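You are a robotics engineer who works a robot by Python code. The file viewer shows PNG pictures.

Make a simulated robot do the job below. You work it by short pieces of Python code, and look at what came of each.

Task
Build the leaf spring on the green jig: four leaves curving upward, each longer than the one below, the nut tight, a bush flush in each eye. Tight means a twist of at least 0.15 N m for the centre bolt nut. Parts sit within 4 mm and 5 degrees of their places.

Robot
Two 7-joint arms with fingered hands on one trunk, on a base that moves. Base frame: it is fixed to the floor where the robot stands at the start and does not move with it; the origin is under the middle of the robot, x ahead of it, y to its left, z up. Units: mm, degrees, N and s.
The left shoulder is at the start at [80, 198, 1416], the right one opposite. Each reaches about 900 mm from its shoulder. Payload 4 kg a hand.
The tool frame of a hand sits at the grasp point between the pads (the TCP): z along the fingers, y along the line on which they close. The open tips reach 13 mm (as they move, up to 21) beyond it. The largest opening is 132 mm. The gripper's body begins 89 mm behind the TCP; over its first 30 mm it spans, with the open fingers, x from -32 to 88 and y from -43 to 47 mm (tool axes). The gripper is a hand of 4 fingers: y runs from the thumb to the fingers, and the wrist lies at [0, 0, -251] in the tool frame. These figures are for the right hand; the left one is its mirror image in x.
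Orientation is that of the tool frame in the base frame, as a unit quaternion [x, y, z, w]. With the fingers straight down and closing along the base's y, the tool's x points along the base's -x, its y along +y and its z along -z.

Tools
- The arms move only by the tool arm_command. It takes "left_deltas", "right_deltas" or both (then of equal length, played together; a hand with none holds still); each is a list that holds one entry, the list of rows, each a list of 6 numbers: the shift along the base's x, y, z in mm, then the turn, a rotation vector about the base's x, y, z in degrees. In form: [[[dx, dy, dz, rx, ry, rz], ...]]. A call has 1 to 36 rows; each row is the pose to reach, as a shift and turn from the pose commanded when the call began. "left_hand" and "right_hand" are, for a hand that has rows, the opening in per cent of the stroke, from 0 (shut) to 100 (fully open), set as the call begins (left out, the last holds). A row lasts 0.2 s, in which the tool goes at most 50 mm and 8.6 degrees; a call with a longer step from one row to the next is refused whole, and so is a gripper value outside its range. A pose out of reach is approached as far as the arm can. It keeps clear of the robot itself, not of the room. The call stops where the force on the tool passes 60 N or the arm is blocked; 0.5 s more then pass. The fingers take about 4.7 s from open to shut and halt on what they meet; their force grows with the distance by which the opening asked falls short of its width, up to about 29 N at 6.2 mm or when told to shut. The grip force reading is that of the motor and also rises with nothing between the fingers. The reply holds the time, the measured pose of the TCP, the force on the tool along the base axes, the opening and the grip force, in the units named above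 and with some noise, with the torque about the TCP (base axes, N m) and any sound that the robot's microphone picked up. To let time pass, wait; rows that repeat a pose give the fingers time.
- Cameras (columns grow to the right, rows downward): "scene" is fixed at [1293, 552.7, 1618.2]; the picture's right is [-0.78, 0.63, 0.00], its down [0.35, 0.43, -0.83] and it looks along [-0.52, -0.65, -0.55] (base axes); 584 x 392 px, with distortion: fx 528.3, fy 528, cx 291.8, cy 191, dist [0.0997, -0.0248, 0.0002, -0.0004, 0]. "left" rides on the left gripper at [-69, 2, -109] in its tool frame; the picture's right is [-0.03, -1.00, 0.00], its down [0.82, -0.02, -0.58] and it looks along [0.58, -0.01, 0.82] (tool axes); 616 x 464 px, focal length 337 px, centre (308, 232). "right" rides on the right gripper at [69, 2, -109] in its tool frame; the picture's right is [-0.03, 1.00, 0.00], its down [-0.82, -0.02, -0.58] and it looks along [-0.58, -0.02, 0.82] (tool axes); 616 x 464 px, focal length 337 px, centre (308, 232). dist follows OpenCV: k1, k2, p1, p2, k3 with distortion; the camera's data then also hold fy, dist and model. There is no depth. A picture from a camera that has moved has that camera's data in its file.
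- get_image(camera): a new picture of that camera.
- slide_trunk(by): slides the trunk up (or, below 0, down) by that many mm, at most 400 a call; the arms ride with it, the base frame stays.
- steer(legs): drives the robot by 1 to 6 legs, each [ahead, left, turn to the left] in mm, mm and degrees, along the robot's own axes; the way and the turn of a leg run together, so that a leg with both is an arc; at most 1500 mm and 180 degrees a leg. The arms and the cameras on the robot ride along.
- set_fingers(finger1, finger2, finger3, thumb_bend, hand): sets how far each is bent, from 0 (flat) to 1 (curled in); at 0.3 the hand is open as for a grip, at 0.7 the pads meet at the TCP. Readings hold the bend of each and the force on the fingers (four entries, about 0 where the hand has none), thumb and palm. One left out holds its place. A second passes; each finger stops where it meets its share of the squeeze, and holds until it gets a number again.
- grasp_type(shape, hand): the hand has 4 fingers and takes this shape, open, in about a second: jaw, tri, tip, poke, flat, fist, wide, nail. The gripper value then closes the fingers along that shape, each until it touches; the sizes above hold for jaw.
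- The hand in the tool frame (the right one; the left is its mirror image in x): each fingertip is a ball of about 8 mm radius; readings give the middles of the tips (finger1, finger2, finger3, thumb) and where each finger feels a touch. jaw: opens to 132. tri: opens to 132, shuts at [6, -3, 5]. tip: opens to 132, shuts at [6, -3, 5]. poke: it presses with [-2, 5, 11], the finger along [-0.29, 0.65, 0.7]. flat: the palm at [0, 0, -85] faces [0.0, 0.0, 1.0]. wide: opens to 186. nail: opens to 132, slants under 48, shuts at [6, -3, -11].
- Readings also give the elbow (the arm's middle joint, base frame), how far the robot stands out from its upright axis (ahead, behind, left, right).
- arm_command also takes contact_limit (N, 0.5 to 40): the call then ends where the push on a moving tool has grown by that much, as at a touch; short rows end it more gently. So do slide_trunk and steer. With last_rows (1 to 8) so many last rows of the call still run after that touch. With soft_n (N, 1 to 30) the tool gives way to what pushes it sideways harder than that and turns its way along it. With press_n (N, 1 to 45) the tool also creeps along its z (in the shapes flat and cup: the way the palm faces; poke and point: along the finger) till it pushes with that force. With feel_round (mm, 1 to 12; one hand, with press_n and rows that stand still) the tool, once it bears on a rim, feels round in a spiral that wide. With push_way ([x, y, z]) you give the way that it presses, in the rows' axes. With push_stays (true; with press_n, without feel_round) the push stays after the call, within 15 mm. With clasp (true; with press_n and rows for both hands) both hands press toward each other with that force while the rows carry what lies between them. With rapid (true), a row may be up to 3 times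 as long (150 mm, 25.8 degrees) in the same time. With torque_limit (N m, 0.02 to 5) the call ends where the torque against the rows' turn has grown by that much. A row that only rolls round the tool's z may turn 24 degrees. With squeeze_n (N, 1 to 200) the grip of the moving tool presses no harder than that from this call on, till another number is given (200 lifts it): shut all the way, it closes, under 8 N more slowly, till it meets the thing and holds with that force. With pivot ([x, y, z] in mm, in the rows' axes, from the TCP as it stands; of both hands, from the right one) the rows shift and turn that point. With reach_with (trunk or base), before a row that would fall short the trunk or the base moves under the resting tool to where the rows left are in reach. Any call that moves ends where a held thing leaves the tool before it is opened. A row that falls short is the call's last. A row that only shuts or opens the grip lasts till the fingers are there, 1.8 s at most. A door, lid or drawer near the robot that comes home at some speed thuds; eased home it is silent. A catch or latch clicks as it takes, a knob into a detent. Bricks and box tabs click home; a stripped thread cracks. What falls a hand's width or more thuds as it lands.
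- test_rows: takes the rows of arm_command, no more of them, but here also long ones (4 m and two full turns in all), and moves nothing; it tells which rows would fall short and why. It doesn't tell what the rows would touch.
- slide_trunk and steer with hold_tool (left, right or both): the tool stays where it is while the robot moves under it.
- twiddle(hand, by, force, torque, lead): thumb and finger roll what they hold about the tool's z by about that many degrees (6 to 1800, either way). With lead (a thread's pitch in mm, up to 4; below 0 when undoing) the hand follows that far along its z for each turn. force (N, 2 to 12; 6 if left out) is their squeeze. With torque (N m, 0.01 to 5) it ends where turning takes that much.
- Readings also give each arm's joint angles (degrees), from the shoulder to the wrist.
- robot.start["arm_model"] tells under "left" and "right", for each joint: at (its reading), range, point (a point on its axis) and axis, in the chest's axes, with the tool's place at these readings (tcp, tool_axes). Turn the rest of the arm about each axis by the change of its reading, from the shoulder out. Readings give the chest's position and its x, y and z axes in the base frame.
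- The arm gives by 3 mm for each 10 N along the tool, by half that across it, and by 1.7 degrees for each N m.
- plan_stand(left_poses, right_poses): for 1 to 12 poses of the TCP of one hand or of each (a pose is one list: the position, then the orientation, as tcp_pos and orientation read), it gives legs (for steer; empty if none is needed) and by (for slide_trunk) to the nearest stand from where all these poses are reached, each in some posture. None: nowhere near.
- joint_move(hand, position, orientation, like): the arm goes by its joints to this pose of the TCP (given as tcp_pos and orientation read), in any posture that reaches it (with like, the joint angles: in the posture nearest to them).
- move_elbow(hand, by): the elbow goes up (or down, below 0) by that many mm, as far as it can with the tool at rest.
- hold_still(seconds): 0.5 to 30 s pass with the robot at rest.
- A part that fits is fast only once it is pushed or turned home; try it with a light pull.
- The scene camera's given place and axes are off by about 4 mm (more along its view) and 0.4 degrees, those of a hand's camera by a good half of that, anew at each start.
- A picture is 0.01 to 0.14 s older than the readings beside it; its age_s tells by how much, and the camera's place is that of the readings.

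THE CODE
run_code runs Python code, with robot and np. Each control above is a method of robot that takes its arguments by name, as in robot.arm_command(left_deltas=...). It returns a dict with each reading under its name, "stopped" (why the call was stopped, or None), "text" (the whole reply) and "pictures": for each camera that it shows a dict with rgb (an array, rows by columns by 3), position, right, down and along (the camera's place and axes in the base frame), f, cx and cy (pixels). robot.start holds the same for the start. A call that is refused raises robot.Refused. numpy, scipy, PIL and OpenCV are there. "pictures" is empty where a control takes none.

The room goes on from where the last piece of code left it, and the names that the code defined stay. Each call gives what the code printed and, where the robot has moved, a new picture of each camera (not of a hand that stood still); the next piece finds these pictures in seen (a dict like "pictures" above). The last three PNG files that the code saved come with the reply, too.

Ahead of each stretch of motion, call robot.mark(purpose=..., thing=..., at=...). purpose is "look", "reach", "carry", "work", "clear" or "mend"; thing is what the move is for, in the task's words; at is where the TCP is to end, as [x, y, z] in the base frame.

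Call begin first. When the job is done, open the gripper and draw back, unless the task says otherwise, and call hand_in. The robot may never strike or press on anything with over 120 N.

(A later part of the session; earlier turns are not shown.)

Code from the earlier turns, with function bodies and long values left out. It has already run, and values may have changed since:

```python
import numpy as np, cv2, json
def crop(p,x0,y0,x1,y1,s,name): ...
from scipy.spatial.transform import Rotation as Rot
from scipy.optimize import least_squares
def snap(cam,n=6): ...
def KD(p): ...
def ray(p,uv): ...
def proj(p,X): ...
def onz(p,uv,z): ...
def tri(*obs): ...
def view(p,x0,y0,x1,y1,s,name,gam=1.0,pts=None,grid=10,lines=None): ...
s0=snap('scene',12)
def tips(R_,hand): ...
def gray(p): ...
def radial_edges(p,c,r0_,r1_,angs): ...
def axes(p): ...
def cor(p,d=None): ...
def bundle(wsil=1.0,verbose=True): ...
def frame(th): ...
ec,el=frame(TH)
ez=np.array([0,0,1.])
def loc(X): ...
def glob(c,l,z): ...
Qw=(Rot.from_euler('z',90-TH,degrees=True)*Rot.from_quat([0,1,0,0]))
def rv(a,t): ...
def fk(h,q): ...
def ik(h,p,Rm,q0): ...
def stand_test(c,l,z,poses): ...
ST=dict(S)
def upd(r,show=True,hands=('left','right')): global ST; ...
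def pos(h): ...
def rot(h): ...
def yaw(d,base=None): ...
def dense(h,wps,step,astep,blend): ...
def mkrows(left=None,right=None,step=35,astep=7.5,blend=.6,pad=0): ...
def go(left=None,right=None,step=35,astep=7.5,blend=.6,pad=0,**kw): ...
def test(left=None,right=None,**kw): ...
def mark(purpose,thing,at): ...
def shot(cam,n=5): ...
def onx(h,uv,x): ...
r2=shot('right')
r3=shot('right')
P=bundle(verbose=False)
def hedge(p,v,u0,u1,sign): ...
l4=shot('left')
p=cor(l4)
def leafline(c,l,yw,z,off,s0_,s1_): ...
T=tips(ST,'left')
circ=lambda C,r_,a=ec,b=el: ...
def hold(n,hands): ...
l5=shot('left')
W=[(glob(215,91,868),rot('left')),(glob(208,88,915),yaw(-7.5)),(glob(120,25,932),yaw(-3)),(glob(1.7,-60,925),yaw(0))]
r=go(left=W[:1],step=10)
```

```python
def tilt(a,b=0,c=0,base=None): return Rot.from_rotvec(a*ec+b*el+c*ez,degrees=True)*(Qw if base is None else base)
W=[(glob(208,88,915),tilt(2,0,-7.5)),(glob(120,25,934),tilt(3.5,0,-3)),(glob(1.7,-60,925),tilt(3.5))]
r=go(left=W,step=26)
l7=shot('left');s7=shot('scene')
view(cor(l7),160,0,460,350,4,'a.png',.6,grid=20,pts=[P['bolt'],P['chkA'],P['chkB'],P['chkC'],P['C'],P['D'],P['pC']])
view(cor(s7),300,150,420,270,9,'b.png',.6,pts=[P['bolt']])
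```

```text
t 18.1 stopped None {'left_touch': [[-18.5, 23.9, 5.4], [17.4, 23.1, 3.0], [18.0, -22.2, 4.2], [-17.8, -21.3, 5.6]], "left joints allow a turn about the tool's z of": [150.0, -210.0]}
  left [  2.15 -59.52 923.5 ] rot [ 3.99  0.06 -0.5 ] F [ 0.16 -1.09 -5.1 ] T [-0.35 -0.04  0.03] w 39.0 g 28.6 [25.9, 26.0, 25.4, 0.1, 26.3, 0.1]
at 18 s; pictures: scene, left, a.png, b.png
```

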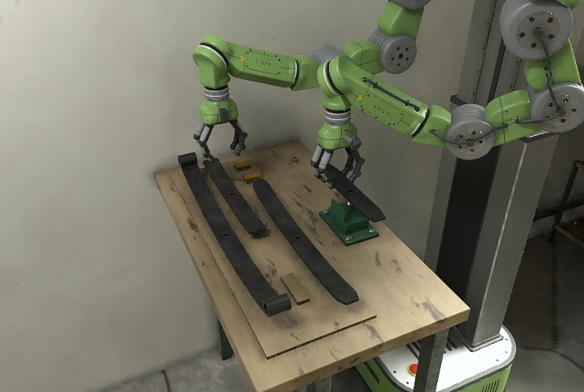

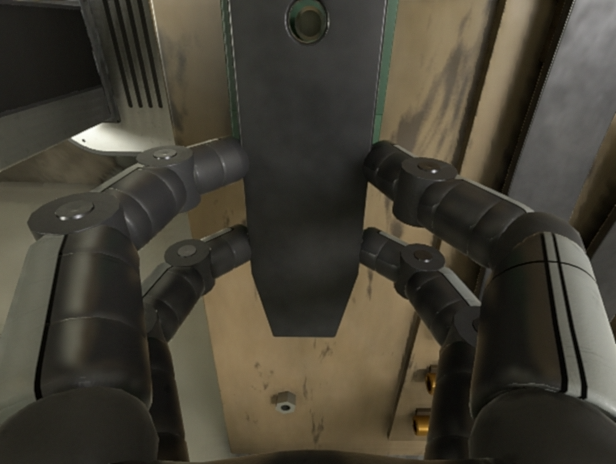

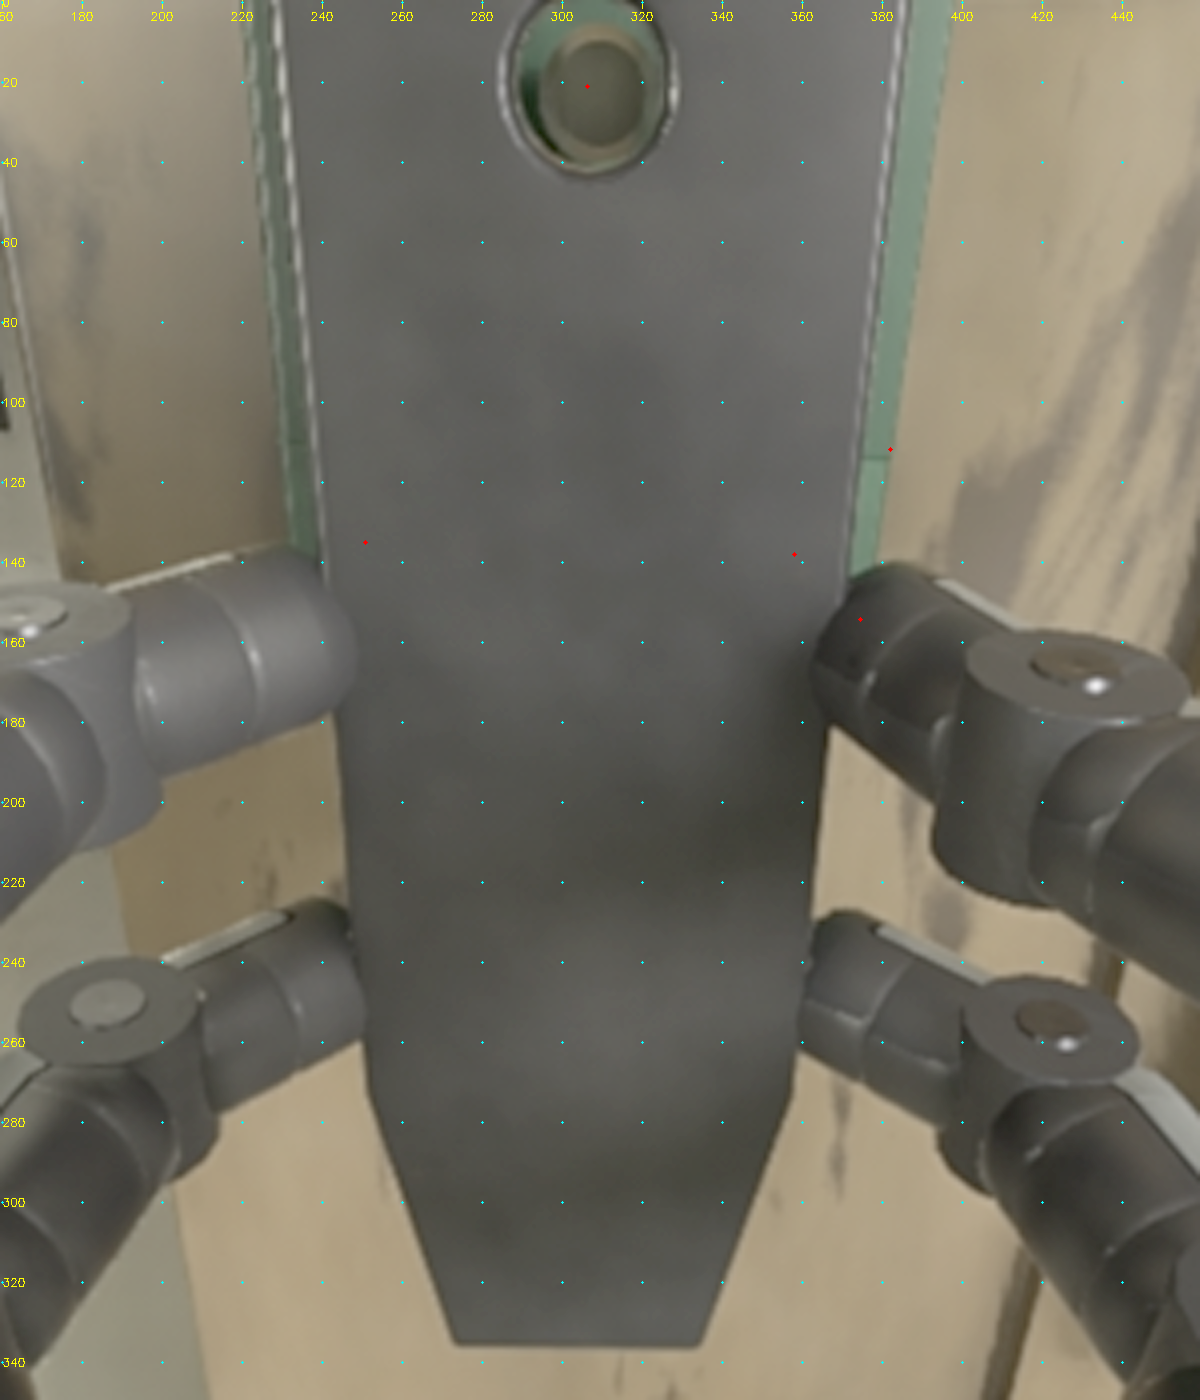

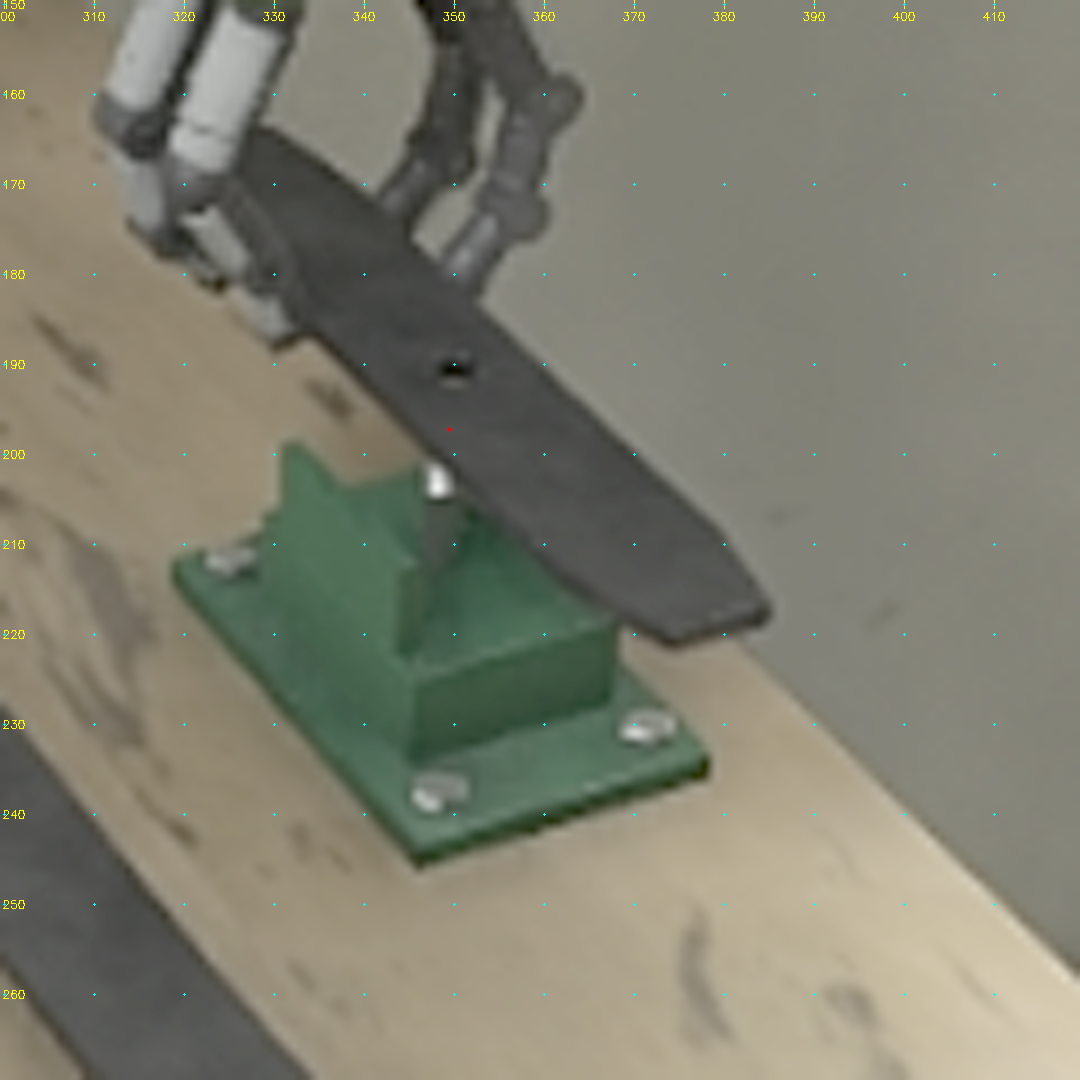

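```python
p=cor(l7);sc=cor(s7)
def fitpose(obs,x0):
    def Tm(x,m): return glob(*x[:3])+Rot.from_rotvec(x[3]*ec+x[4]*el+x[5]*ez,degrees=True).apply(m[0]*ec+m[1]*el+m[2]*ez)
    o=least_squares(lambda x:np.concatenate([(proj(p_,Tm(x,m))-uv) for p_,uv,m in obs]+[[x[4]*.3]]),x0);return o.x,o.fun.round(1)
print(fitpose([(p,(306.5,20.3),(0,0,0)),(sc,(350,190.7),(0,0,0)),(p,(273,335.5),(-14.2,-124.3,2.3)),(p,(334.5,336.3),(14.2,-124.3,2.3)),(sc,(374.3,220.3),(14.2,124.3,2.3)),(sc,(385.3,217.2),(-14.2,124.3,2.3))],[0,0,920,0,0,0]))
print('bolt',loc(onz(p,(309.7,22.7),902.7)),'hole',loc(onz(p,(306.5,20.3),921)))
for uv in [(397.5,2),(382.3,114),(220,2),(230,110)]: print(loc(onz(p,uv,886.6)))
for uv in [(386.5,2),(373.5,120),(357.5,272),(227.5,2),(238.5,120),(251.5,272)]: print(loc(onz(p,uv,920.5)))
print(ST['left_joint angles'],loc(tips(ST,'left')))
```

```text
(array([  0.72,   1.73, 922.13,  -0.85,  -0.47,   0.52]), array([-0.1, -0.1, -0.1, -0.3,  0.2,  0. , -0.1, -0. , -0.2,  0.2, -0.2, -0.1, -0.1]))
bolt [  1.79   1.28 902.7 ] hole [  0.75   1.73 921.  ]
[ 33.66   8.45 886.6 ]
[ 33.48 -30.87 886.6 ]
[-30.81   7.08 886.6 ]
[-30.93 -30.56 886.6 ]
[ 23.08   6.55 920.5 ]
[ 23.38 -25.67 920.5 ]
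[ 24.3 -89.1 920.5]
[-21.45   5.61 920.5 ]
[-21.15 -26.58 920.5 ]
[-21.08 -89.97 920.5 ]
[-39.2, -27.1, 75.0, 68.0, 101.5, 164.6, -37.9] [[-26.59 -41.06 919.7 ]
 [-25.81 -77.58 918.65]
 [ 27.39 -77.75 918.7 ]
 [ 27.9  -41.57 920.22]]
at 18 s; pictures: none, as the robot has not moved
```

```python
def lrow(c=0,l=0,z=0,a=0,b=0,y=0): return [round(float(x),3) for x in np.r_[c*ec+l*el+z*ez,a*ec+b*el+y*ez]]
rows=[lrow(.6,-.3,-4,.4,0,-.4)]+[lrow(1.0,-.5,-z,.7,.2,-.7) for z in np.arange(8,59,4)]
r=upd(robot.arm_command(left_deltas=[rows],pivot=list(glob(.72,1.73,920)-pos('left')),contact_limit=4),hands=['left'])
print(loc(tips(ST,'left')))
```

```text
t 20.8 stopped stopped in row 11 (left hand): the force on the tool changed by as much as was asked; the commanded pose now lies on the row's line, as far along as the tool got {'left_touch': [None, [17.3, 22.3, 3.0], [18.2, -21.5, 4.3], None], "left joints allow a turn about the tool's z of": [160.0, -210.0], 'stopped in row 11 (left hand)': "the force on the tool changed by as much as was asked; the commanded pose now lies on the row's line, as far along as the tool got"}
  left [  3.63 -60.1  886.9 ] rot [ 5.12  0.19 -0.75] F [-0.26  0.66 -2.4 ] T [ 0.06 -0.02  0.  ] w 29.0 g 28.8 [0.0, 25.7, 25.7, 0.0, 0.0, 0.0]
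[[  0.98 -42.27 893.42]
 [-24.43 -77.94 881.77]
 [ 28.77 -78.34 881.68]
 [ 11.36 -42.33 889.17]]
at 21 s; pictures: scene, left
```

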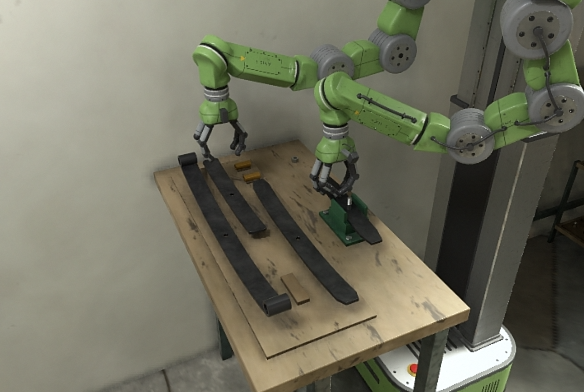

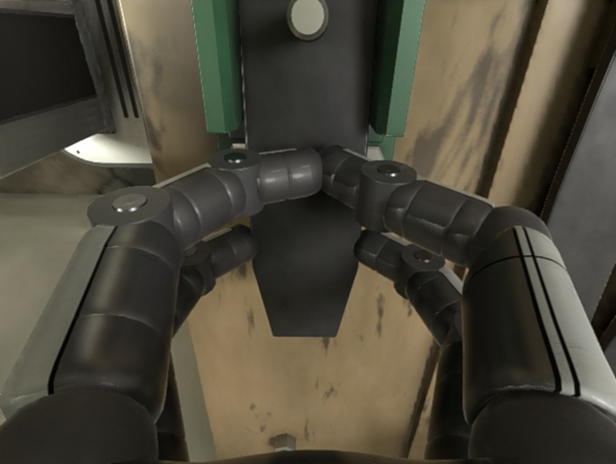

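```python
l8=shot('left');s8=shot('scene',8)
print(r['text'][:1200])
view(cor(l8),160,0,460,350,4,'a.png',.5,grid=20,pts=[P['bolt'],P['chkA'],P['chkB'],P['chkC']])
view(cor(s8),300,150,420,270,9,'b.png',.6,pts=[P['bolt']])
```

```text
time: 20.8
left_tcp_pos: [534.6, -238.3, 886.9]
left_orientation: [-0.614, 0.788, 0.029, 0.034]
left_ft_force: [-0.1, 0.7, -2.4]
left_wrist_torque: [0.05, -0.03, 0.0]
left_width: 29.0
left_finger_force: 28.8
left_shape: jaw
left_bend: [0.75, 0.58, 0.59, 0.65]
left_finger forces: [0.0, 25.7, 25.7, 0.0, 0.0, 0.0]
left_fingertips: [[-18.3, 2.9, -4.9], [18.6, 27.8, 3.6], [18.3, -25.4, 3.5], [-18.0, -7.5, -0.7]]
left_touch: [-, [17.3, 22.3, 3.0], [18.2, -21.5, 4.3], -]
left_joint angles: [-39.7, -25.8, 69.8, 66.6, 113.3, 150.8, -25.3]
left_elbow: [346.4, -21.5, 1063.0]
right_tcp_pos: [689.3, -509.3, 937.0]
right_orientation: [-0.621, 0.784, 0.001, 0.0]
right_ft_force: [0.3, -0.6, 0.6]
right_wrist_torque: [0.0, 0.0, -0.03]
right_width: 55.2
right_finger_force: 0.1
right_shape: jaw
right_bend: [0.53, 0.53, 0.53, 0.53]
right_finger forces: [0.1, 0.1, 0.0, 0.0, 0.0, 0.0]
right_fingertips: [[17.5, 34.6, 5.1], [-18.0, 34.6, 4.7], [-18.0, -36.3, 4.9], [18.7, -35.0, 4.5]]
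right_joint angles: [5.4, 9.1, 60.9, 39.4, 125.6, 140.7, -59.8]
right_elbow: [403.2, -410.5, 1121.1]
left joints allow a turn about the tool's z of: [160.0, -210.0]
trunk travel left (down, up): [-720.0, 120.0]
robot x, y, hea
at 22 s; pictures: a.png, b.png
```

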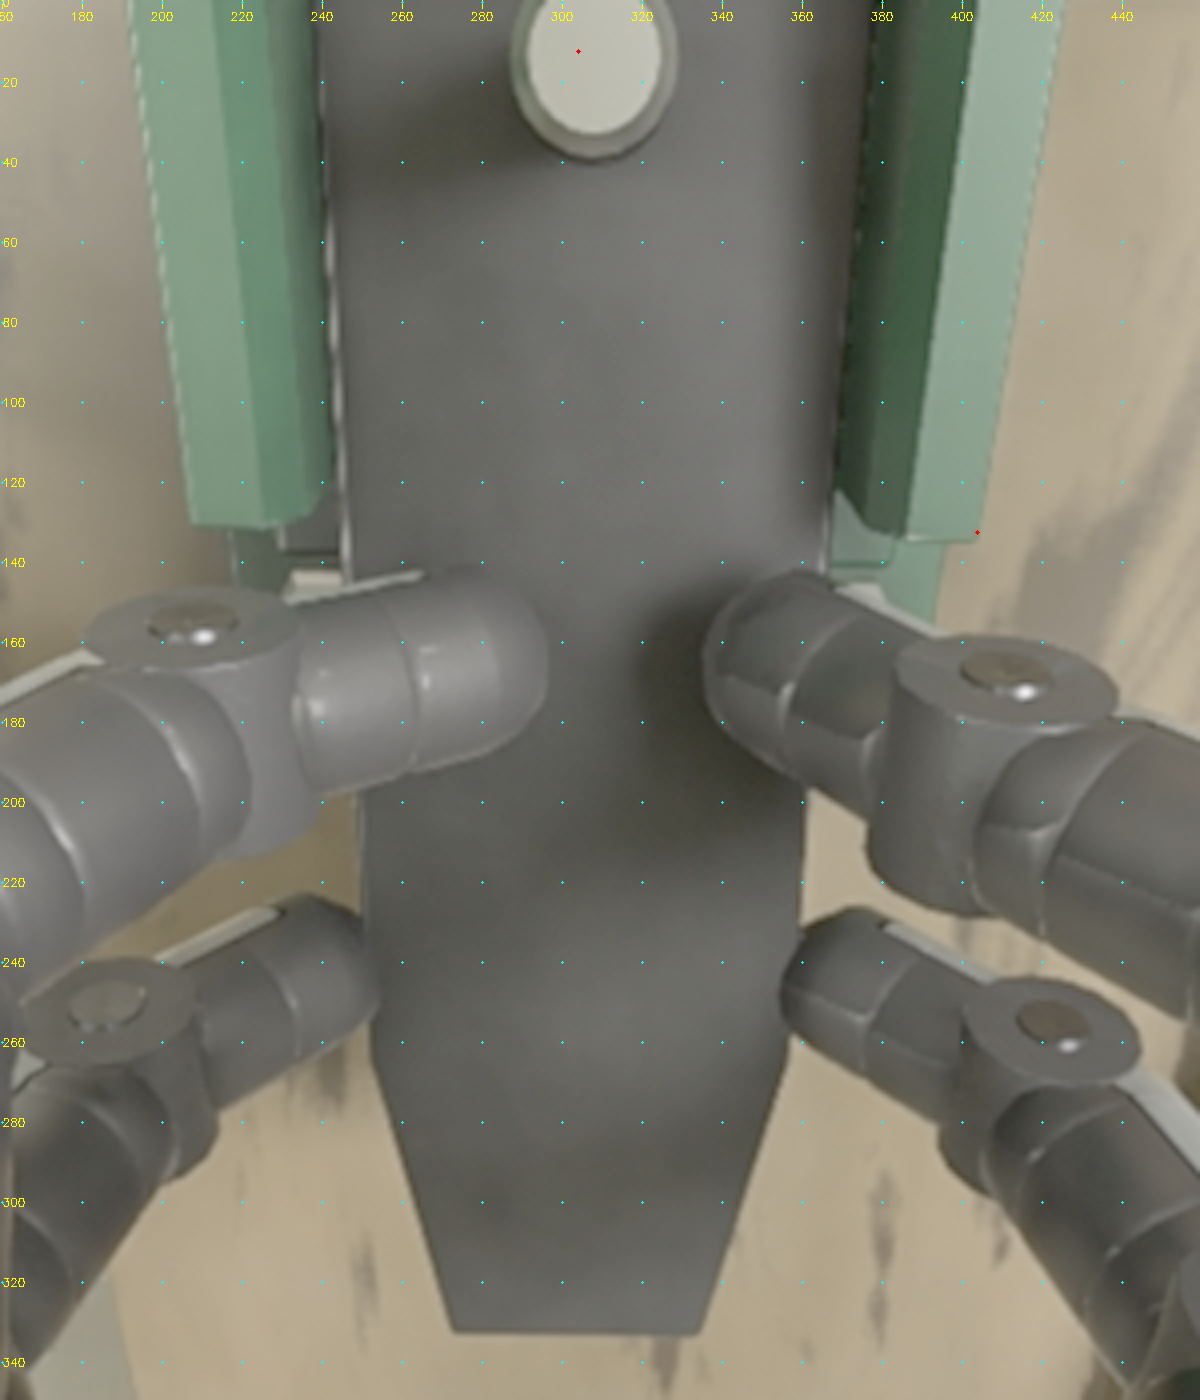

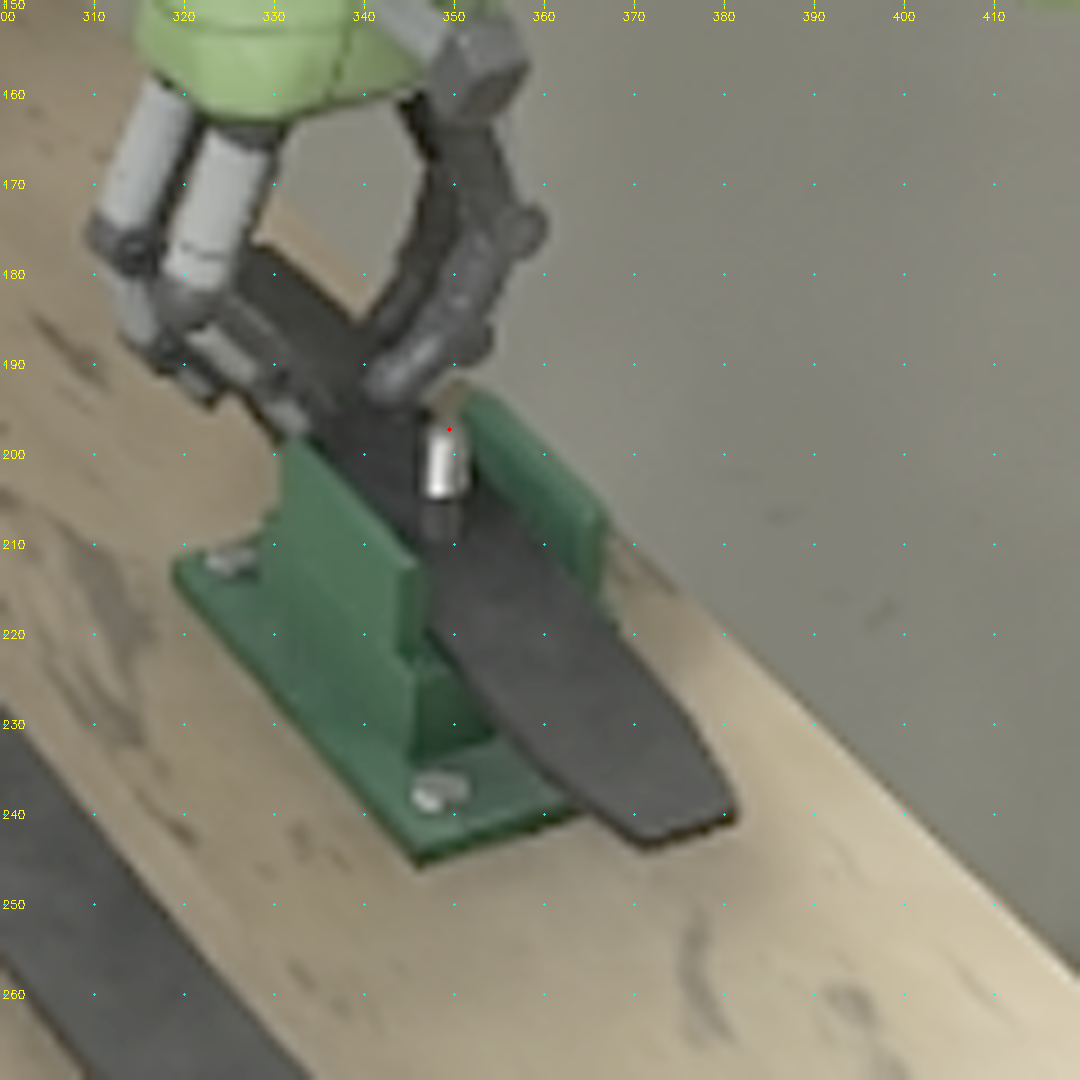

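```python
mark('mend','shortest leaf',pos('left')-[0,0,17])
rows=[lrow(0,-.06*z,-z) for z in (3,7,11,14,17)]
r=upd(robot.arm_command(left_deltas=[rows],contact_limit=5),hands=['left'])
print(loc(tips(ST,'left')),ST['left_bend'])
```

```text
t 22.4 stopped stopped in row 2 (left hand): the force on the tool changed by as much as was asked; the commanded pose now lies on the row's line, as far along as the tool got {'left_touch': [None, [18.2, 25.3, 4.8], [18.2, -19.4, 5.0], None], "left joints allow a turn about the tool's z of": [160.0, -210.0], 'stopped in row 2 (left hand)': "the force on the tool changed by as much as was asked; the commanded pose now lies on the row's line, as far along as the tool got"}
  left [  2.25 -61.24 884.9 ] rot [ 5.28  0.21 -0.91] F [ 2.    0.68 -1.2 ] T [ 0.02  0.04 -0.06] w 29.9 g 29.0 [0.1, 25.9, 27.3, 0.0, 0.0, 0.0]
[[  6.07 -43.8  893.23]
 [-26.93 -77.55 878.36]
 [ 26.05 -78.95 877.77]
 [ 16.25 -43.07 885.74]] [0.78, 0.57, 0.6, 0.63]
at 22 s; pictures: scene
```

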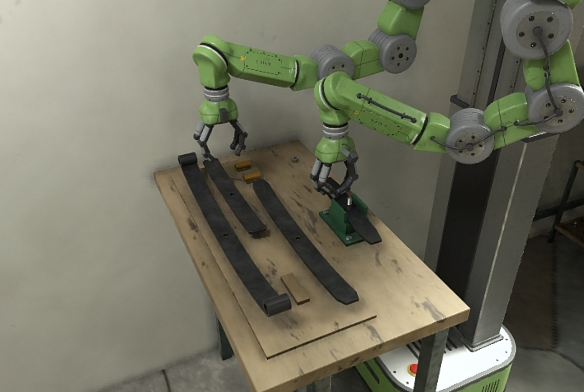

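```python
l9=shot('left');s9=shot('scene',8)
print(r['text'][:700])
view(cor(l9),160,0,460,350,3,'a.png',.5,grid=20,pts=[P['bolt'],P['chkA'],P['chkB'],P['chkC']])
view(cor(s9),300,150,420,270,9,'b.png',.6,pts=[P['bolt']])
print(fitpose([(cor(l8),(273,332.5),(-14.2,-124.3,2.3)),(cor(l8),(334,333),(14.2,-124.3,2.3)),(sc,(371,243),(14.2,124.3,2.3)),(sc,(381.5,239.5),(-14.2,124.3,2.3))],[0,0,870,0,0,0]))
```

```text
time: 22.4
left_tcp_pos: [533.0, -239.1, 884.9]
left_orientation: [-0.613, 0.789, 0.03, 0.035]
left_ft_force: [2.1, 0.2, -1.2]
left_wrist_torque: [0.03, 0.03, -0.06]
left_width: 29.9
left_finger_force: 29.0
left_shape: jaw
left_bend: [0.78, 0.57, 0.6, 0.63]
left_finger forces: [0.1, 25.9, 27.3, 0.0, 0.0, 0.0]
left_fingertips: [[-18.2, -3.5, -6.7], [17.3, 28.9, 5.1], [17.9, -24.1, 5.4], [-18.4, -13.7, 0.8]]
left_touch: [-, [18.2, 25.3, 4.8], [18.2, -19.4, 5.0], -]
left_joint angles: [-40.0, -25.7, 69.7, 66.4, 113.1, 150.8, -25.4]
left_elbow: [347.8, -21.0, 1062.9]
right_tcp_pos: [689.2, -509.3, 937.2]
right_orientation: [-0.621, 0.784, 0.0, 0.001]
right_ft_force: [-0.4, 0.0, -0.1]
right_wrist
(array([  1.04,   0.55, 870.35,  -6.24,   0.27,   0.06]), array([ 0. , -0. , -0. ,  0. , -0.1,  0. ,  0.2, -0. ,  0.1]))
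at 23 s; pictures: a.png, b.png
```

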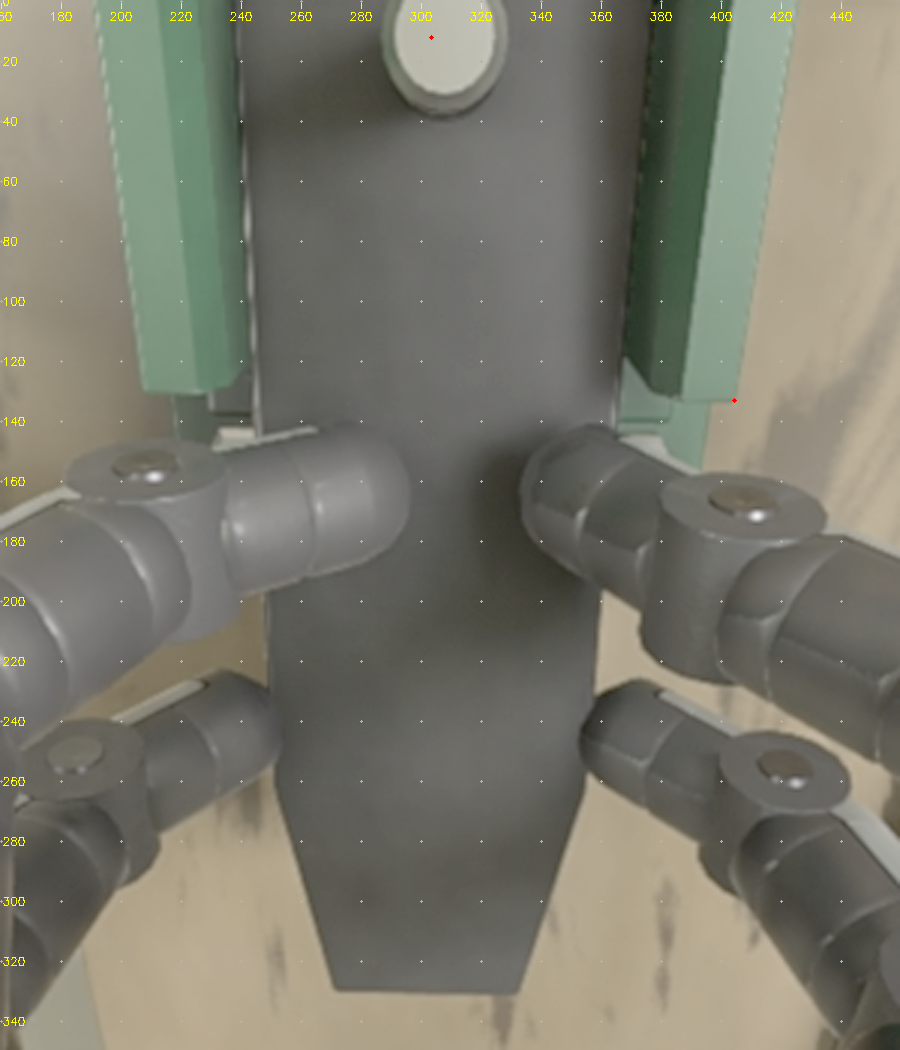

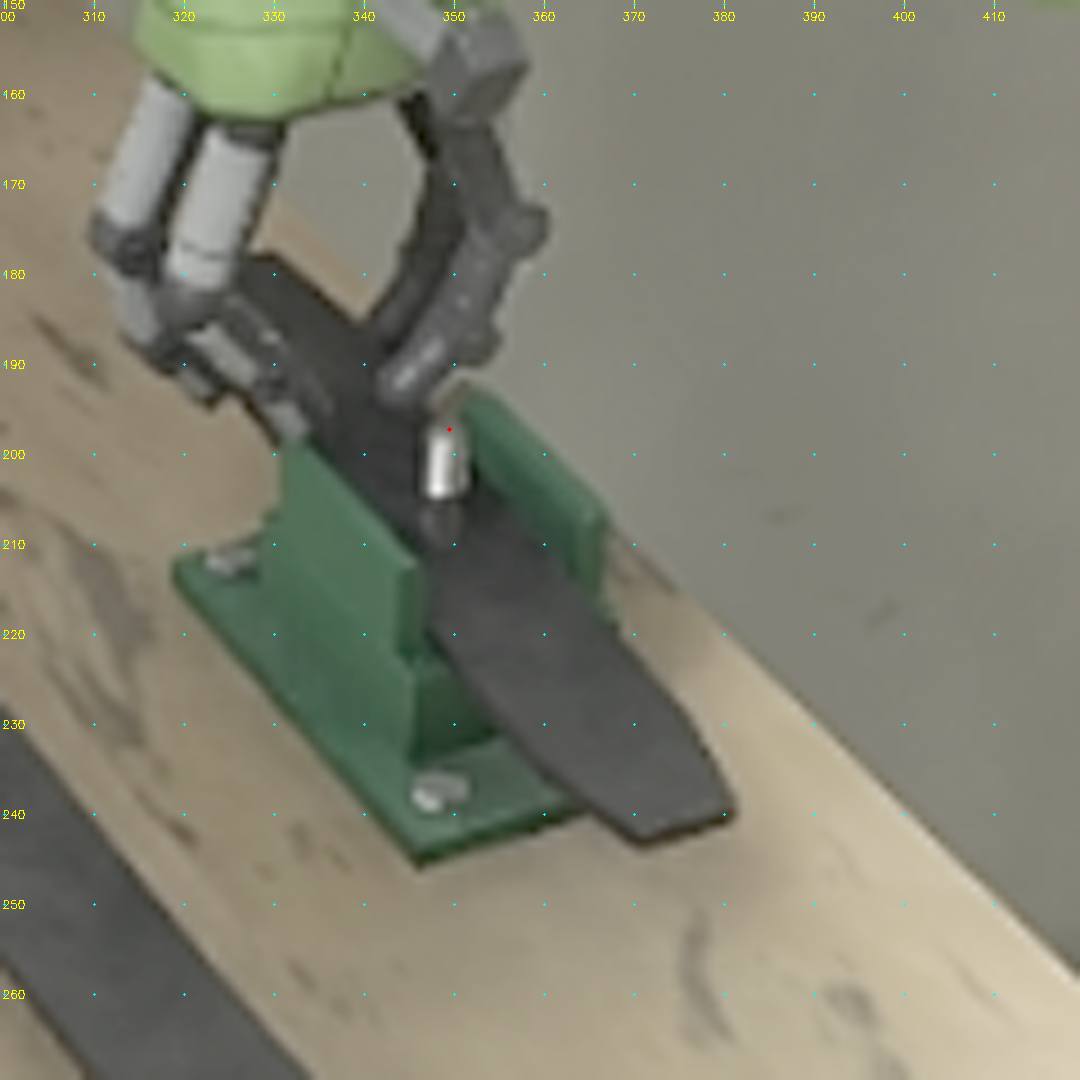

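```python
rows=[lrow(.5,0,-z) for z in (2.5,5,7.5,10,12)]
r=upd(robot.arm_command(left_deltas=[rows],contact_limit=10),hands=['left'])
print(loc(tips(ST,'left')),ST['left_bend'])
if r['stopped'] is None:
    mark('clear','shortest leaf',pos('left'))
    r=upd(robot.set_fingers(hand='left',finger2=.52,finger3=.52),hands=['left']);print(ST['left_fingertips'],ST['left_bend'])
l10=shot('left');s10=shot('scene',8)
view(cor(s10),300,150,420,270,9,'b.png',.6,pts=[P['bolt']])
```

```text
t 24.0 stopped stopped in row 2 (left hand): the held thing left the tool; the commanded pose is now the measured one {'left_touch': [None, [18.7, 24.1, 4.4], [17.4, -20.8, 4.9], None], "left joints allow a turn about the tool's z of": [160.0, -210.0], 'stopped in row 2 (left hand)': 'the held thing left the tool; the commanded pose is now the measured one'}
  left [  2.18 -61.78 882.2 ] rot [ 4.82 -0.01 -0.91] F [-1.19 -0.18 -1.6 ] T [0.06 0.04 0.01] w 29.9 g 26.9 [0.0, 25.3, 25.0, 0.0, 0.0, 0.1]
[[  0.26 -44.25 887.79]
 [-26.19 -78.14 876.89]
 [ 28.6  -79.06 876.25]
 [ 10.57 -43.1  884.08]] [0.75, 0.58, 0.59, 0.64]
at 25 s; pictures: scene, left, b.png
```

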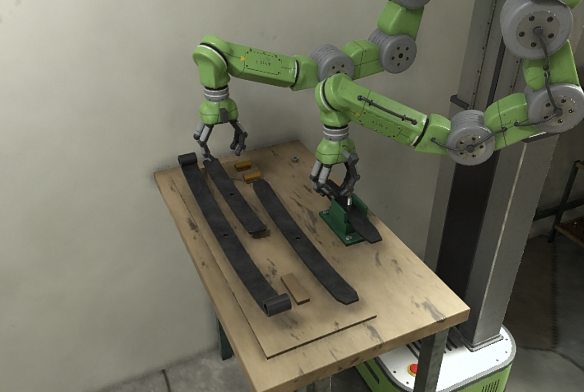

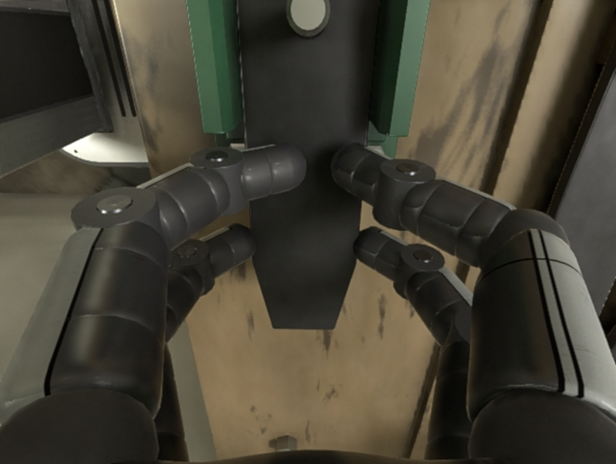

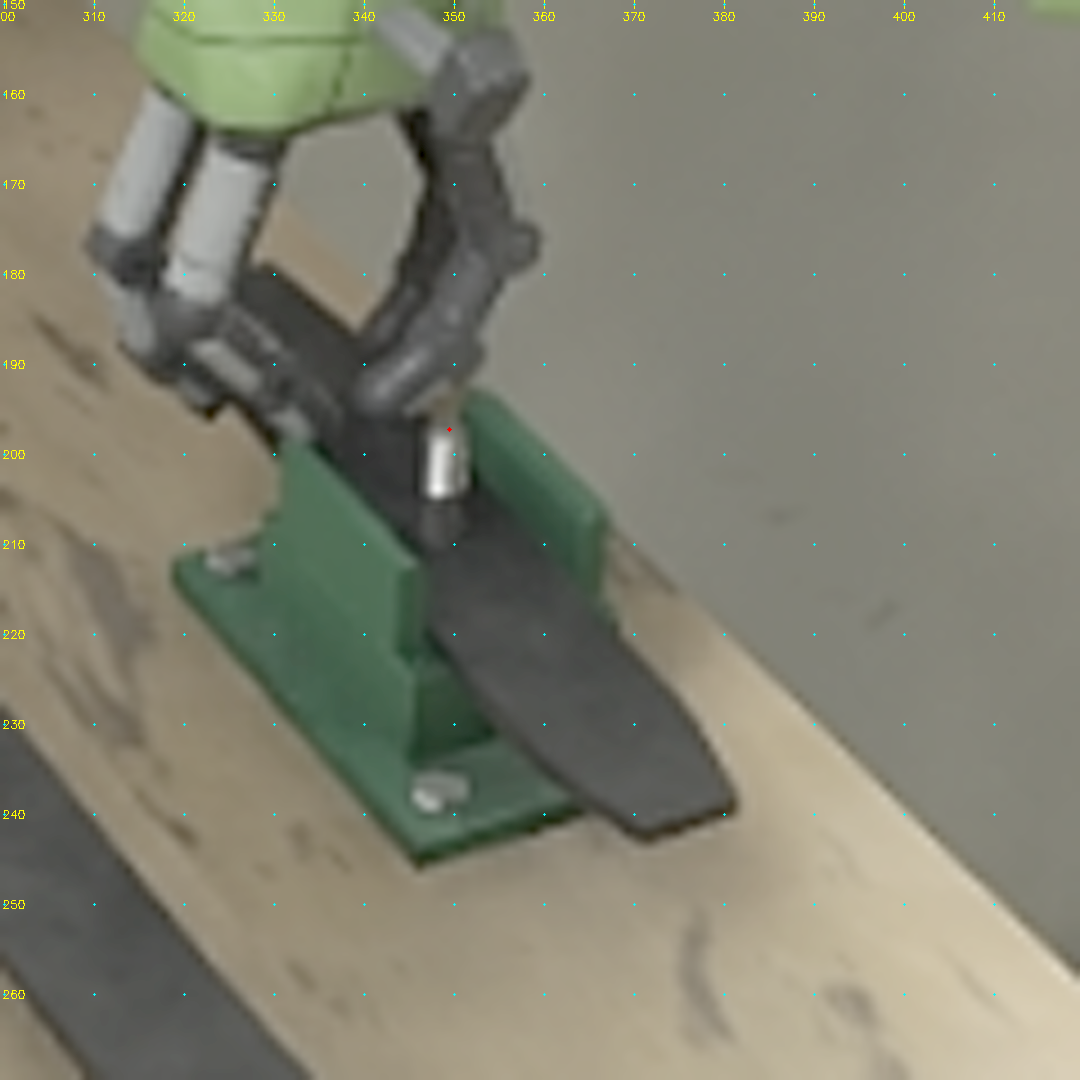

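```python
mark('clear','shortest leaf',pos('left'))
r=upd(robot.set_fingers(hand='left',finger2=.52,finger3=.52),hands=['left']);print(ST['left_fingertips'],ST['left_bend'])
l10=shot('left');s10=shot('scene',8)
L1=lambda z:[glob(1.2+a,1.4+b,z+c) for a,b,c in [(-14.2,-124.3,2.3),(14.2,-124.3,2.3),(22.5,-92,.7),(22.5,92,.7),(14.2,124.3,2.3),(-14.2,124.3,2.3),(-22.5,92,.7),(-22.5,-92,.7),(-14.2,-124.3,2.3)]]
view(cor(s10),300,150,420,270,9,'b.png',.6,lines=[L1(863.8)])
view(cor(l10),160,0,460,350,3,'a.png',.5,grid=20,lines=[L1(863.8)])
```

```text
t 25.7 stopped None {'left_mean force': [-0.05, -0.31, 0.02], 'right_mean force': [-0.08, 0.06, 0.02]}
  left [  2.34 -62.05 882.3 ] rot [ 4.67 -0.19 -0.91] F [1.02 0.04 0.8 ] T [-0.02  0.04  0.03] w 14.4 g 0.1 [0.1, 0.0, 0.0, 0.1, 0.0, 0.1]
[[-18.0, 11.5, 0.6], [18.0, 39.2, 5.0], [18.7, -38.1, 4.9], [-18.5, -16.8, 1.2]] [0.69, 0.52, 0.52, 0.61]
at 26 s; pictures: scene, left, b.png, a.png
```

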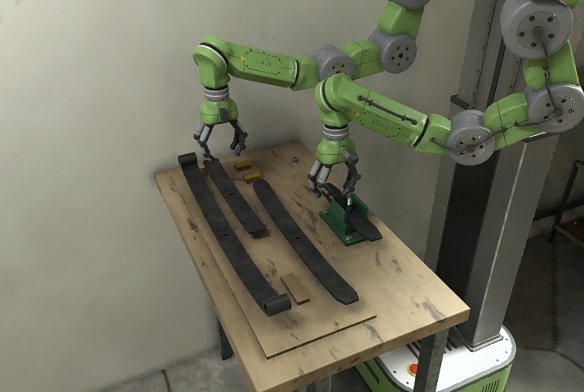

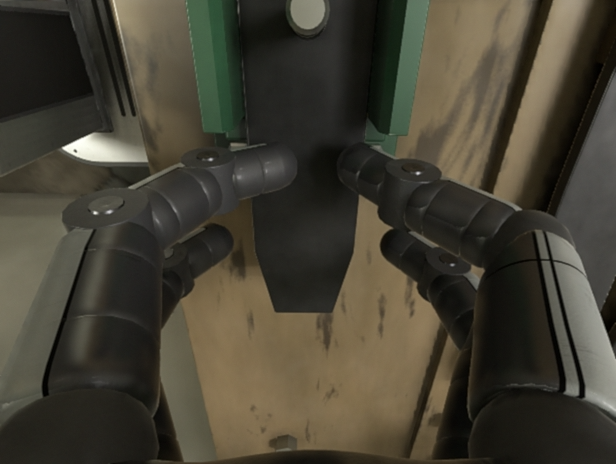

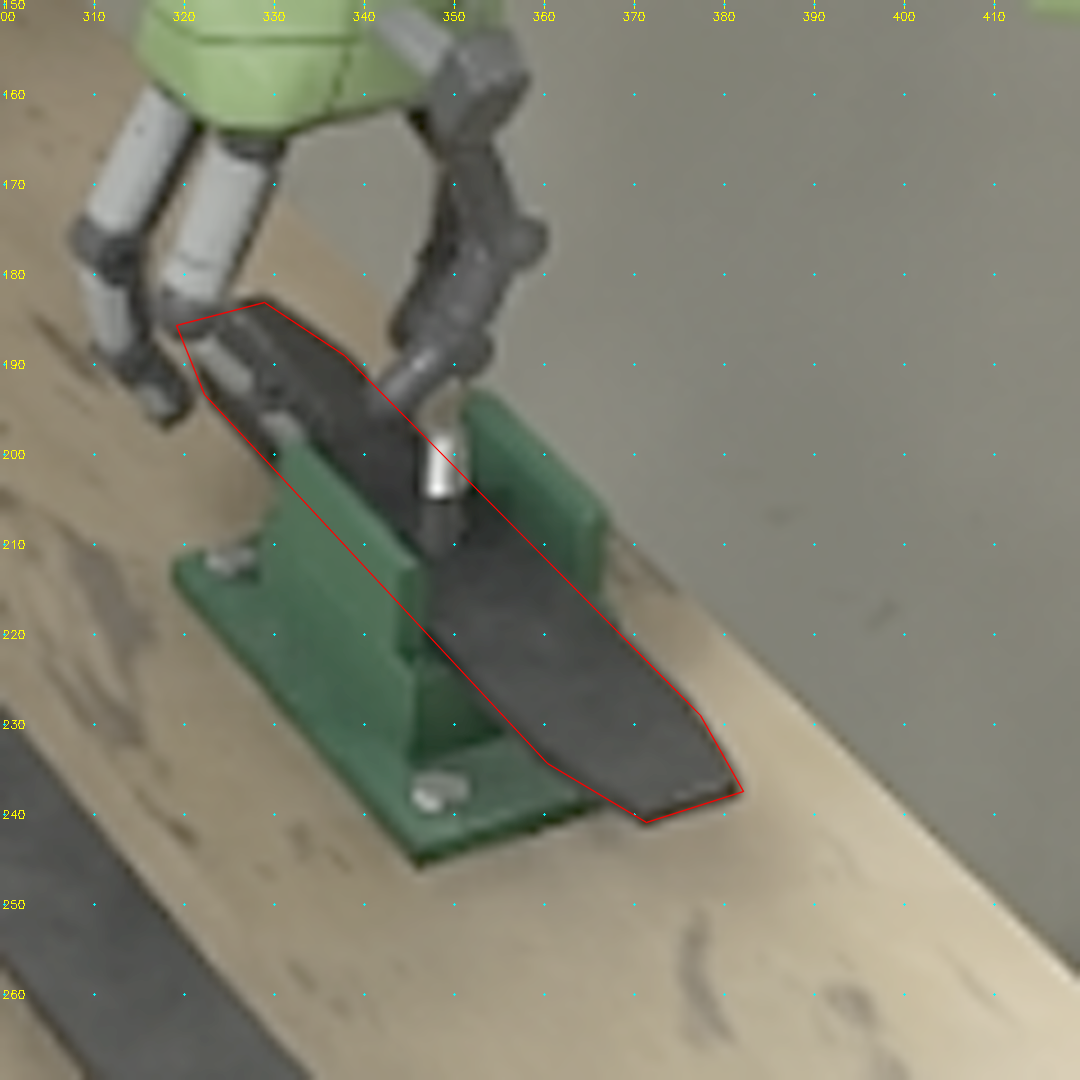

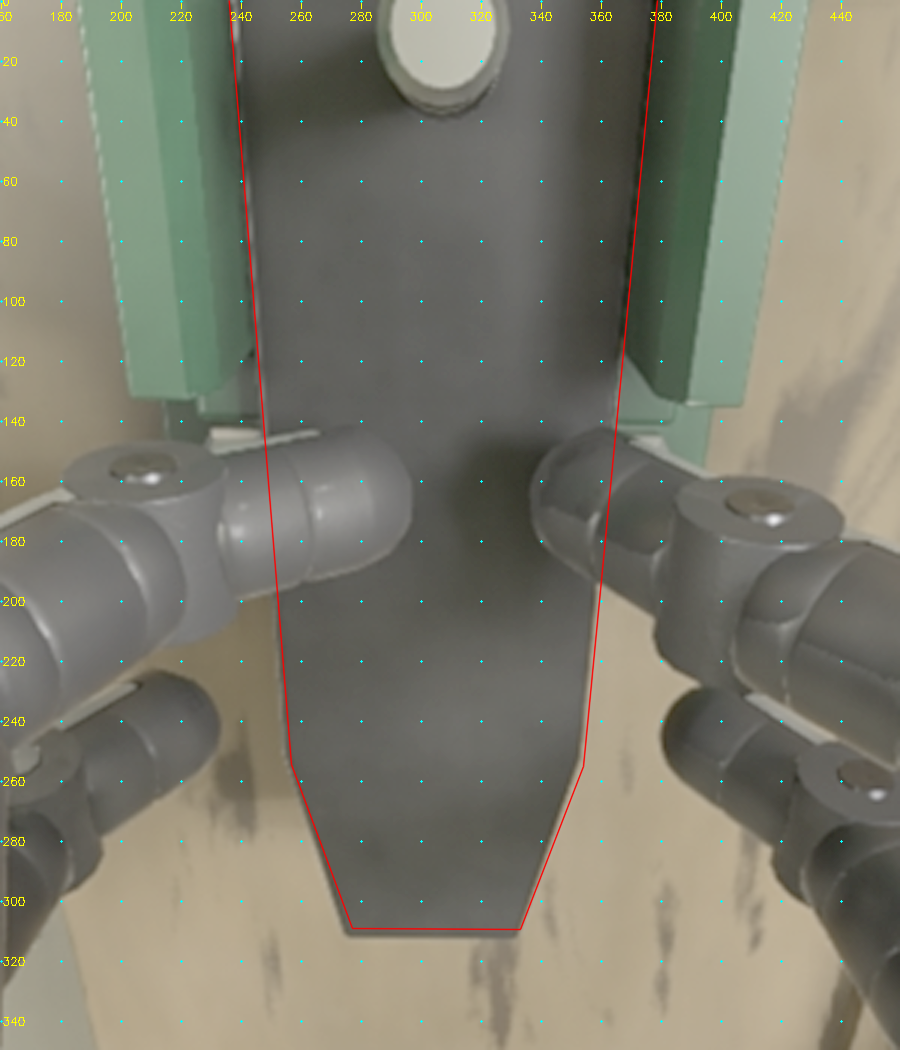

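```python
for d in (9,10,11):
    print(d,'th',onx('right',(174,173),18+d),'f3',onx('right',(183,256.5),-18+d),'f1',onx('right',(461,161),18+d),'f2',onx('right',(438,252.5),-18+d),'f1mid',onx('right',(540,217),19+d))
    print('  open th',onx('right',(81,178),18+d),'f3',onx('right',(125,265),-18+d),'f1',onx('right',(535,164.5),18+d))
def prof(s): return max(0,abs(s)-60)**2/1480
def leafline(c,l,yw,z,off,s0_,s1_):
    t=np.radians(yw);return np.array([glob(c+s*np.sin(t)+off*np.cos(t),l+s*np.cos(t)-off*np.sin(t),z+prof(s)) for s in np.linspace(s0_,s1_,40)])
LL=[leafline(222.3,-216,0,844.3,o,-150,175) for o in(-22.5,22.5)]+[leafline(292.6,-61.6,0,844.3,o,-290,290) for o in(-22.5,22.5)]+[leafline(146.7,21,0,844.3,o,-220,220) for o in(-22.5,22.5)]
LL+=[circ(glob(292.6+o,-357,892),rr,el,ez) for o in(-22.5,22.5) for rr in(8.5,14.5)]
view(cor(r3),0,0,480,430,3,'a.png',.55,grid=20,lines=LL)
view(cor(r2),130,0,450,430,3,'b.png',.55,grid=20,lines=LL)
view(cor(s0),165,140,375,340,6,'c.png',.55,grid=20,lines=LL+[circ(glob(292.6+22.5,233.5,892),rr,el,ez) for rr in(8.5,14.5)])
```

```text
9 th [ 27.   -40.94 -16.23] f3 [ -9.   -47.79 -13.06] f1 [ 27.    49.03 -12.63] f2 [ -9.    48.47 -13.96] f1mid [ 28.    54.23 -46.95]
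  open th [ 27.   -69.01 -18.16] f3 [ -9.   -68.12 -17.3 ] f1 [ 27.    70.08 -16.54]
10 th [ 28.   -39.99 -18.38] f3 [ -8.   -47.18 -14.29] f1 [ 28.    47.97 -14.86] f2 [ -8.    47.89 -15.18] f1mid [ 29.    53.02 -48.44]
  open th [ 28.   -67.43 -20.26] f3 [ -8.   -67.26 -18.48] f1 [ 28.    68.54 -18.69]
11 th [ 29.   -39.04 -20.53] f3 [ -7.   -46.56 -15.52] f1 [ 29.    46.9  -17.09] f2 [ -7.    47.31 -16.4 ] f1mid [ 30.    51.82 -49.94]
  open th [ 29.   -65.86 -22.37] f3 [ -7.   -66.4  -19.66] f1 [ 29.    67.01 -20.83]
at 26 s; pictures: a.png, b.png, c.png
```

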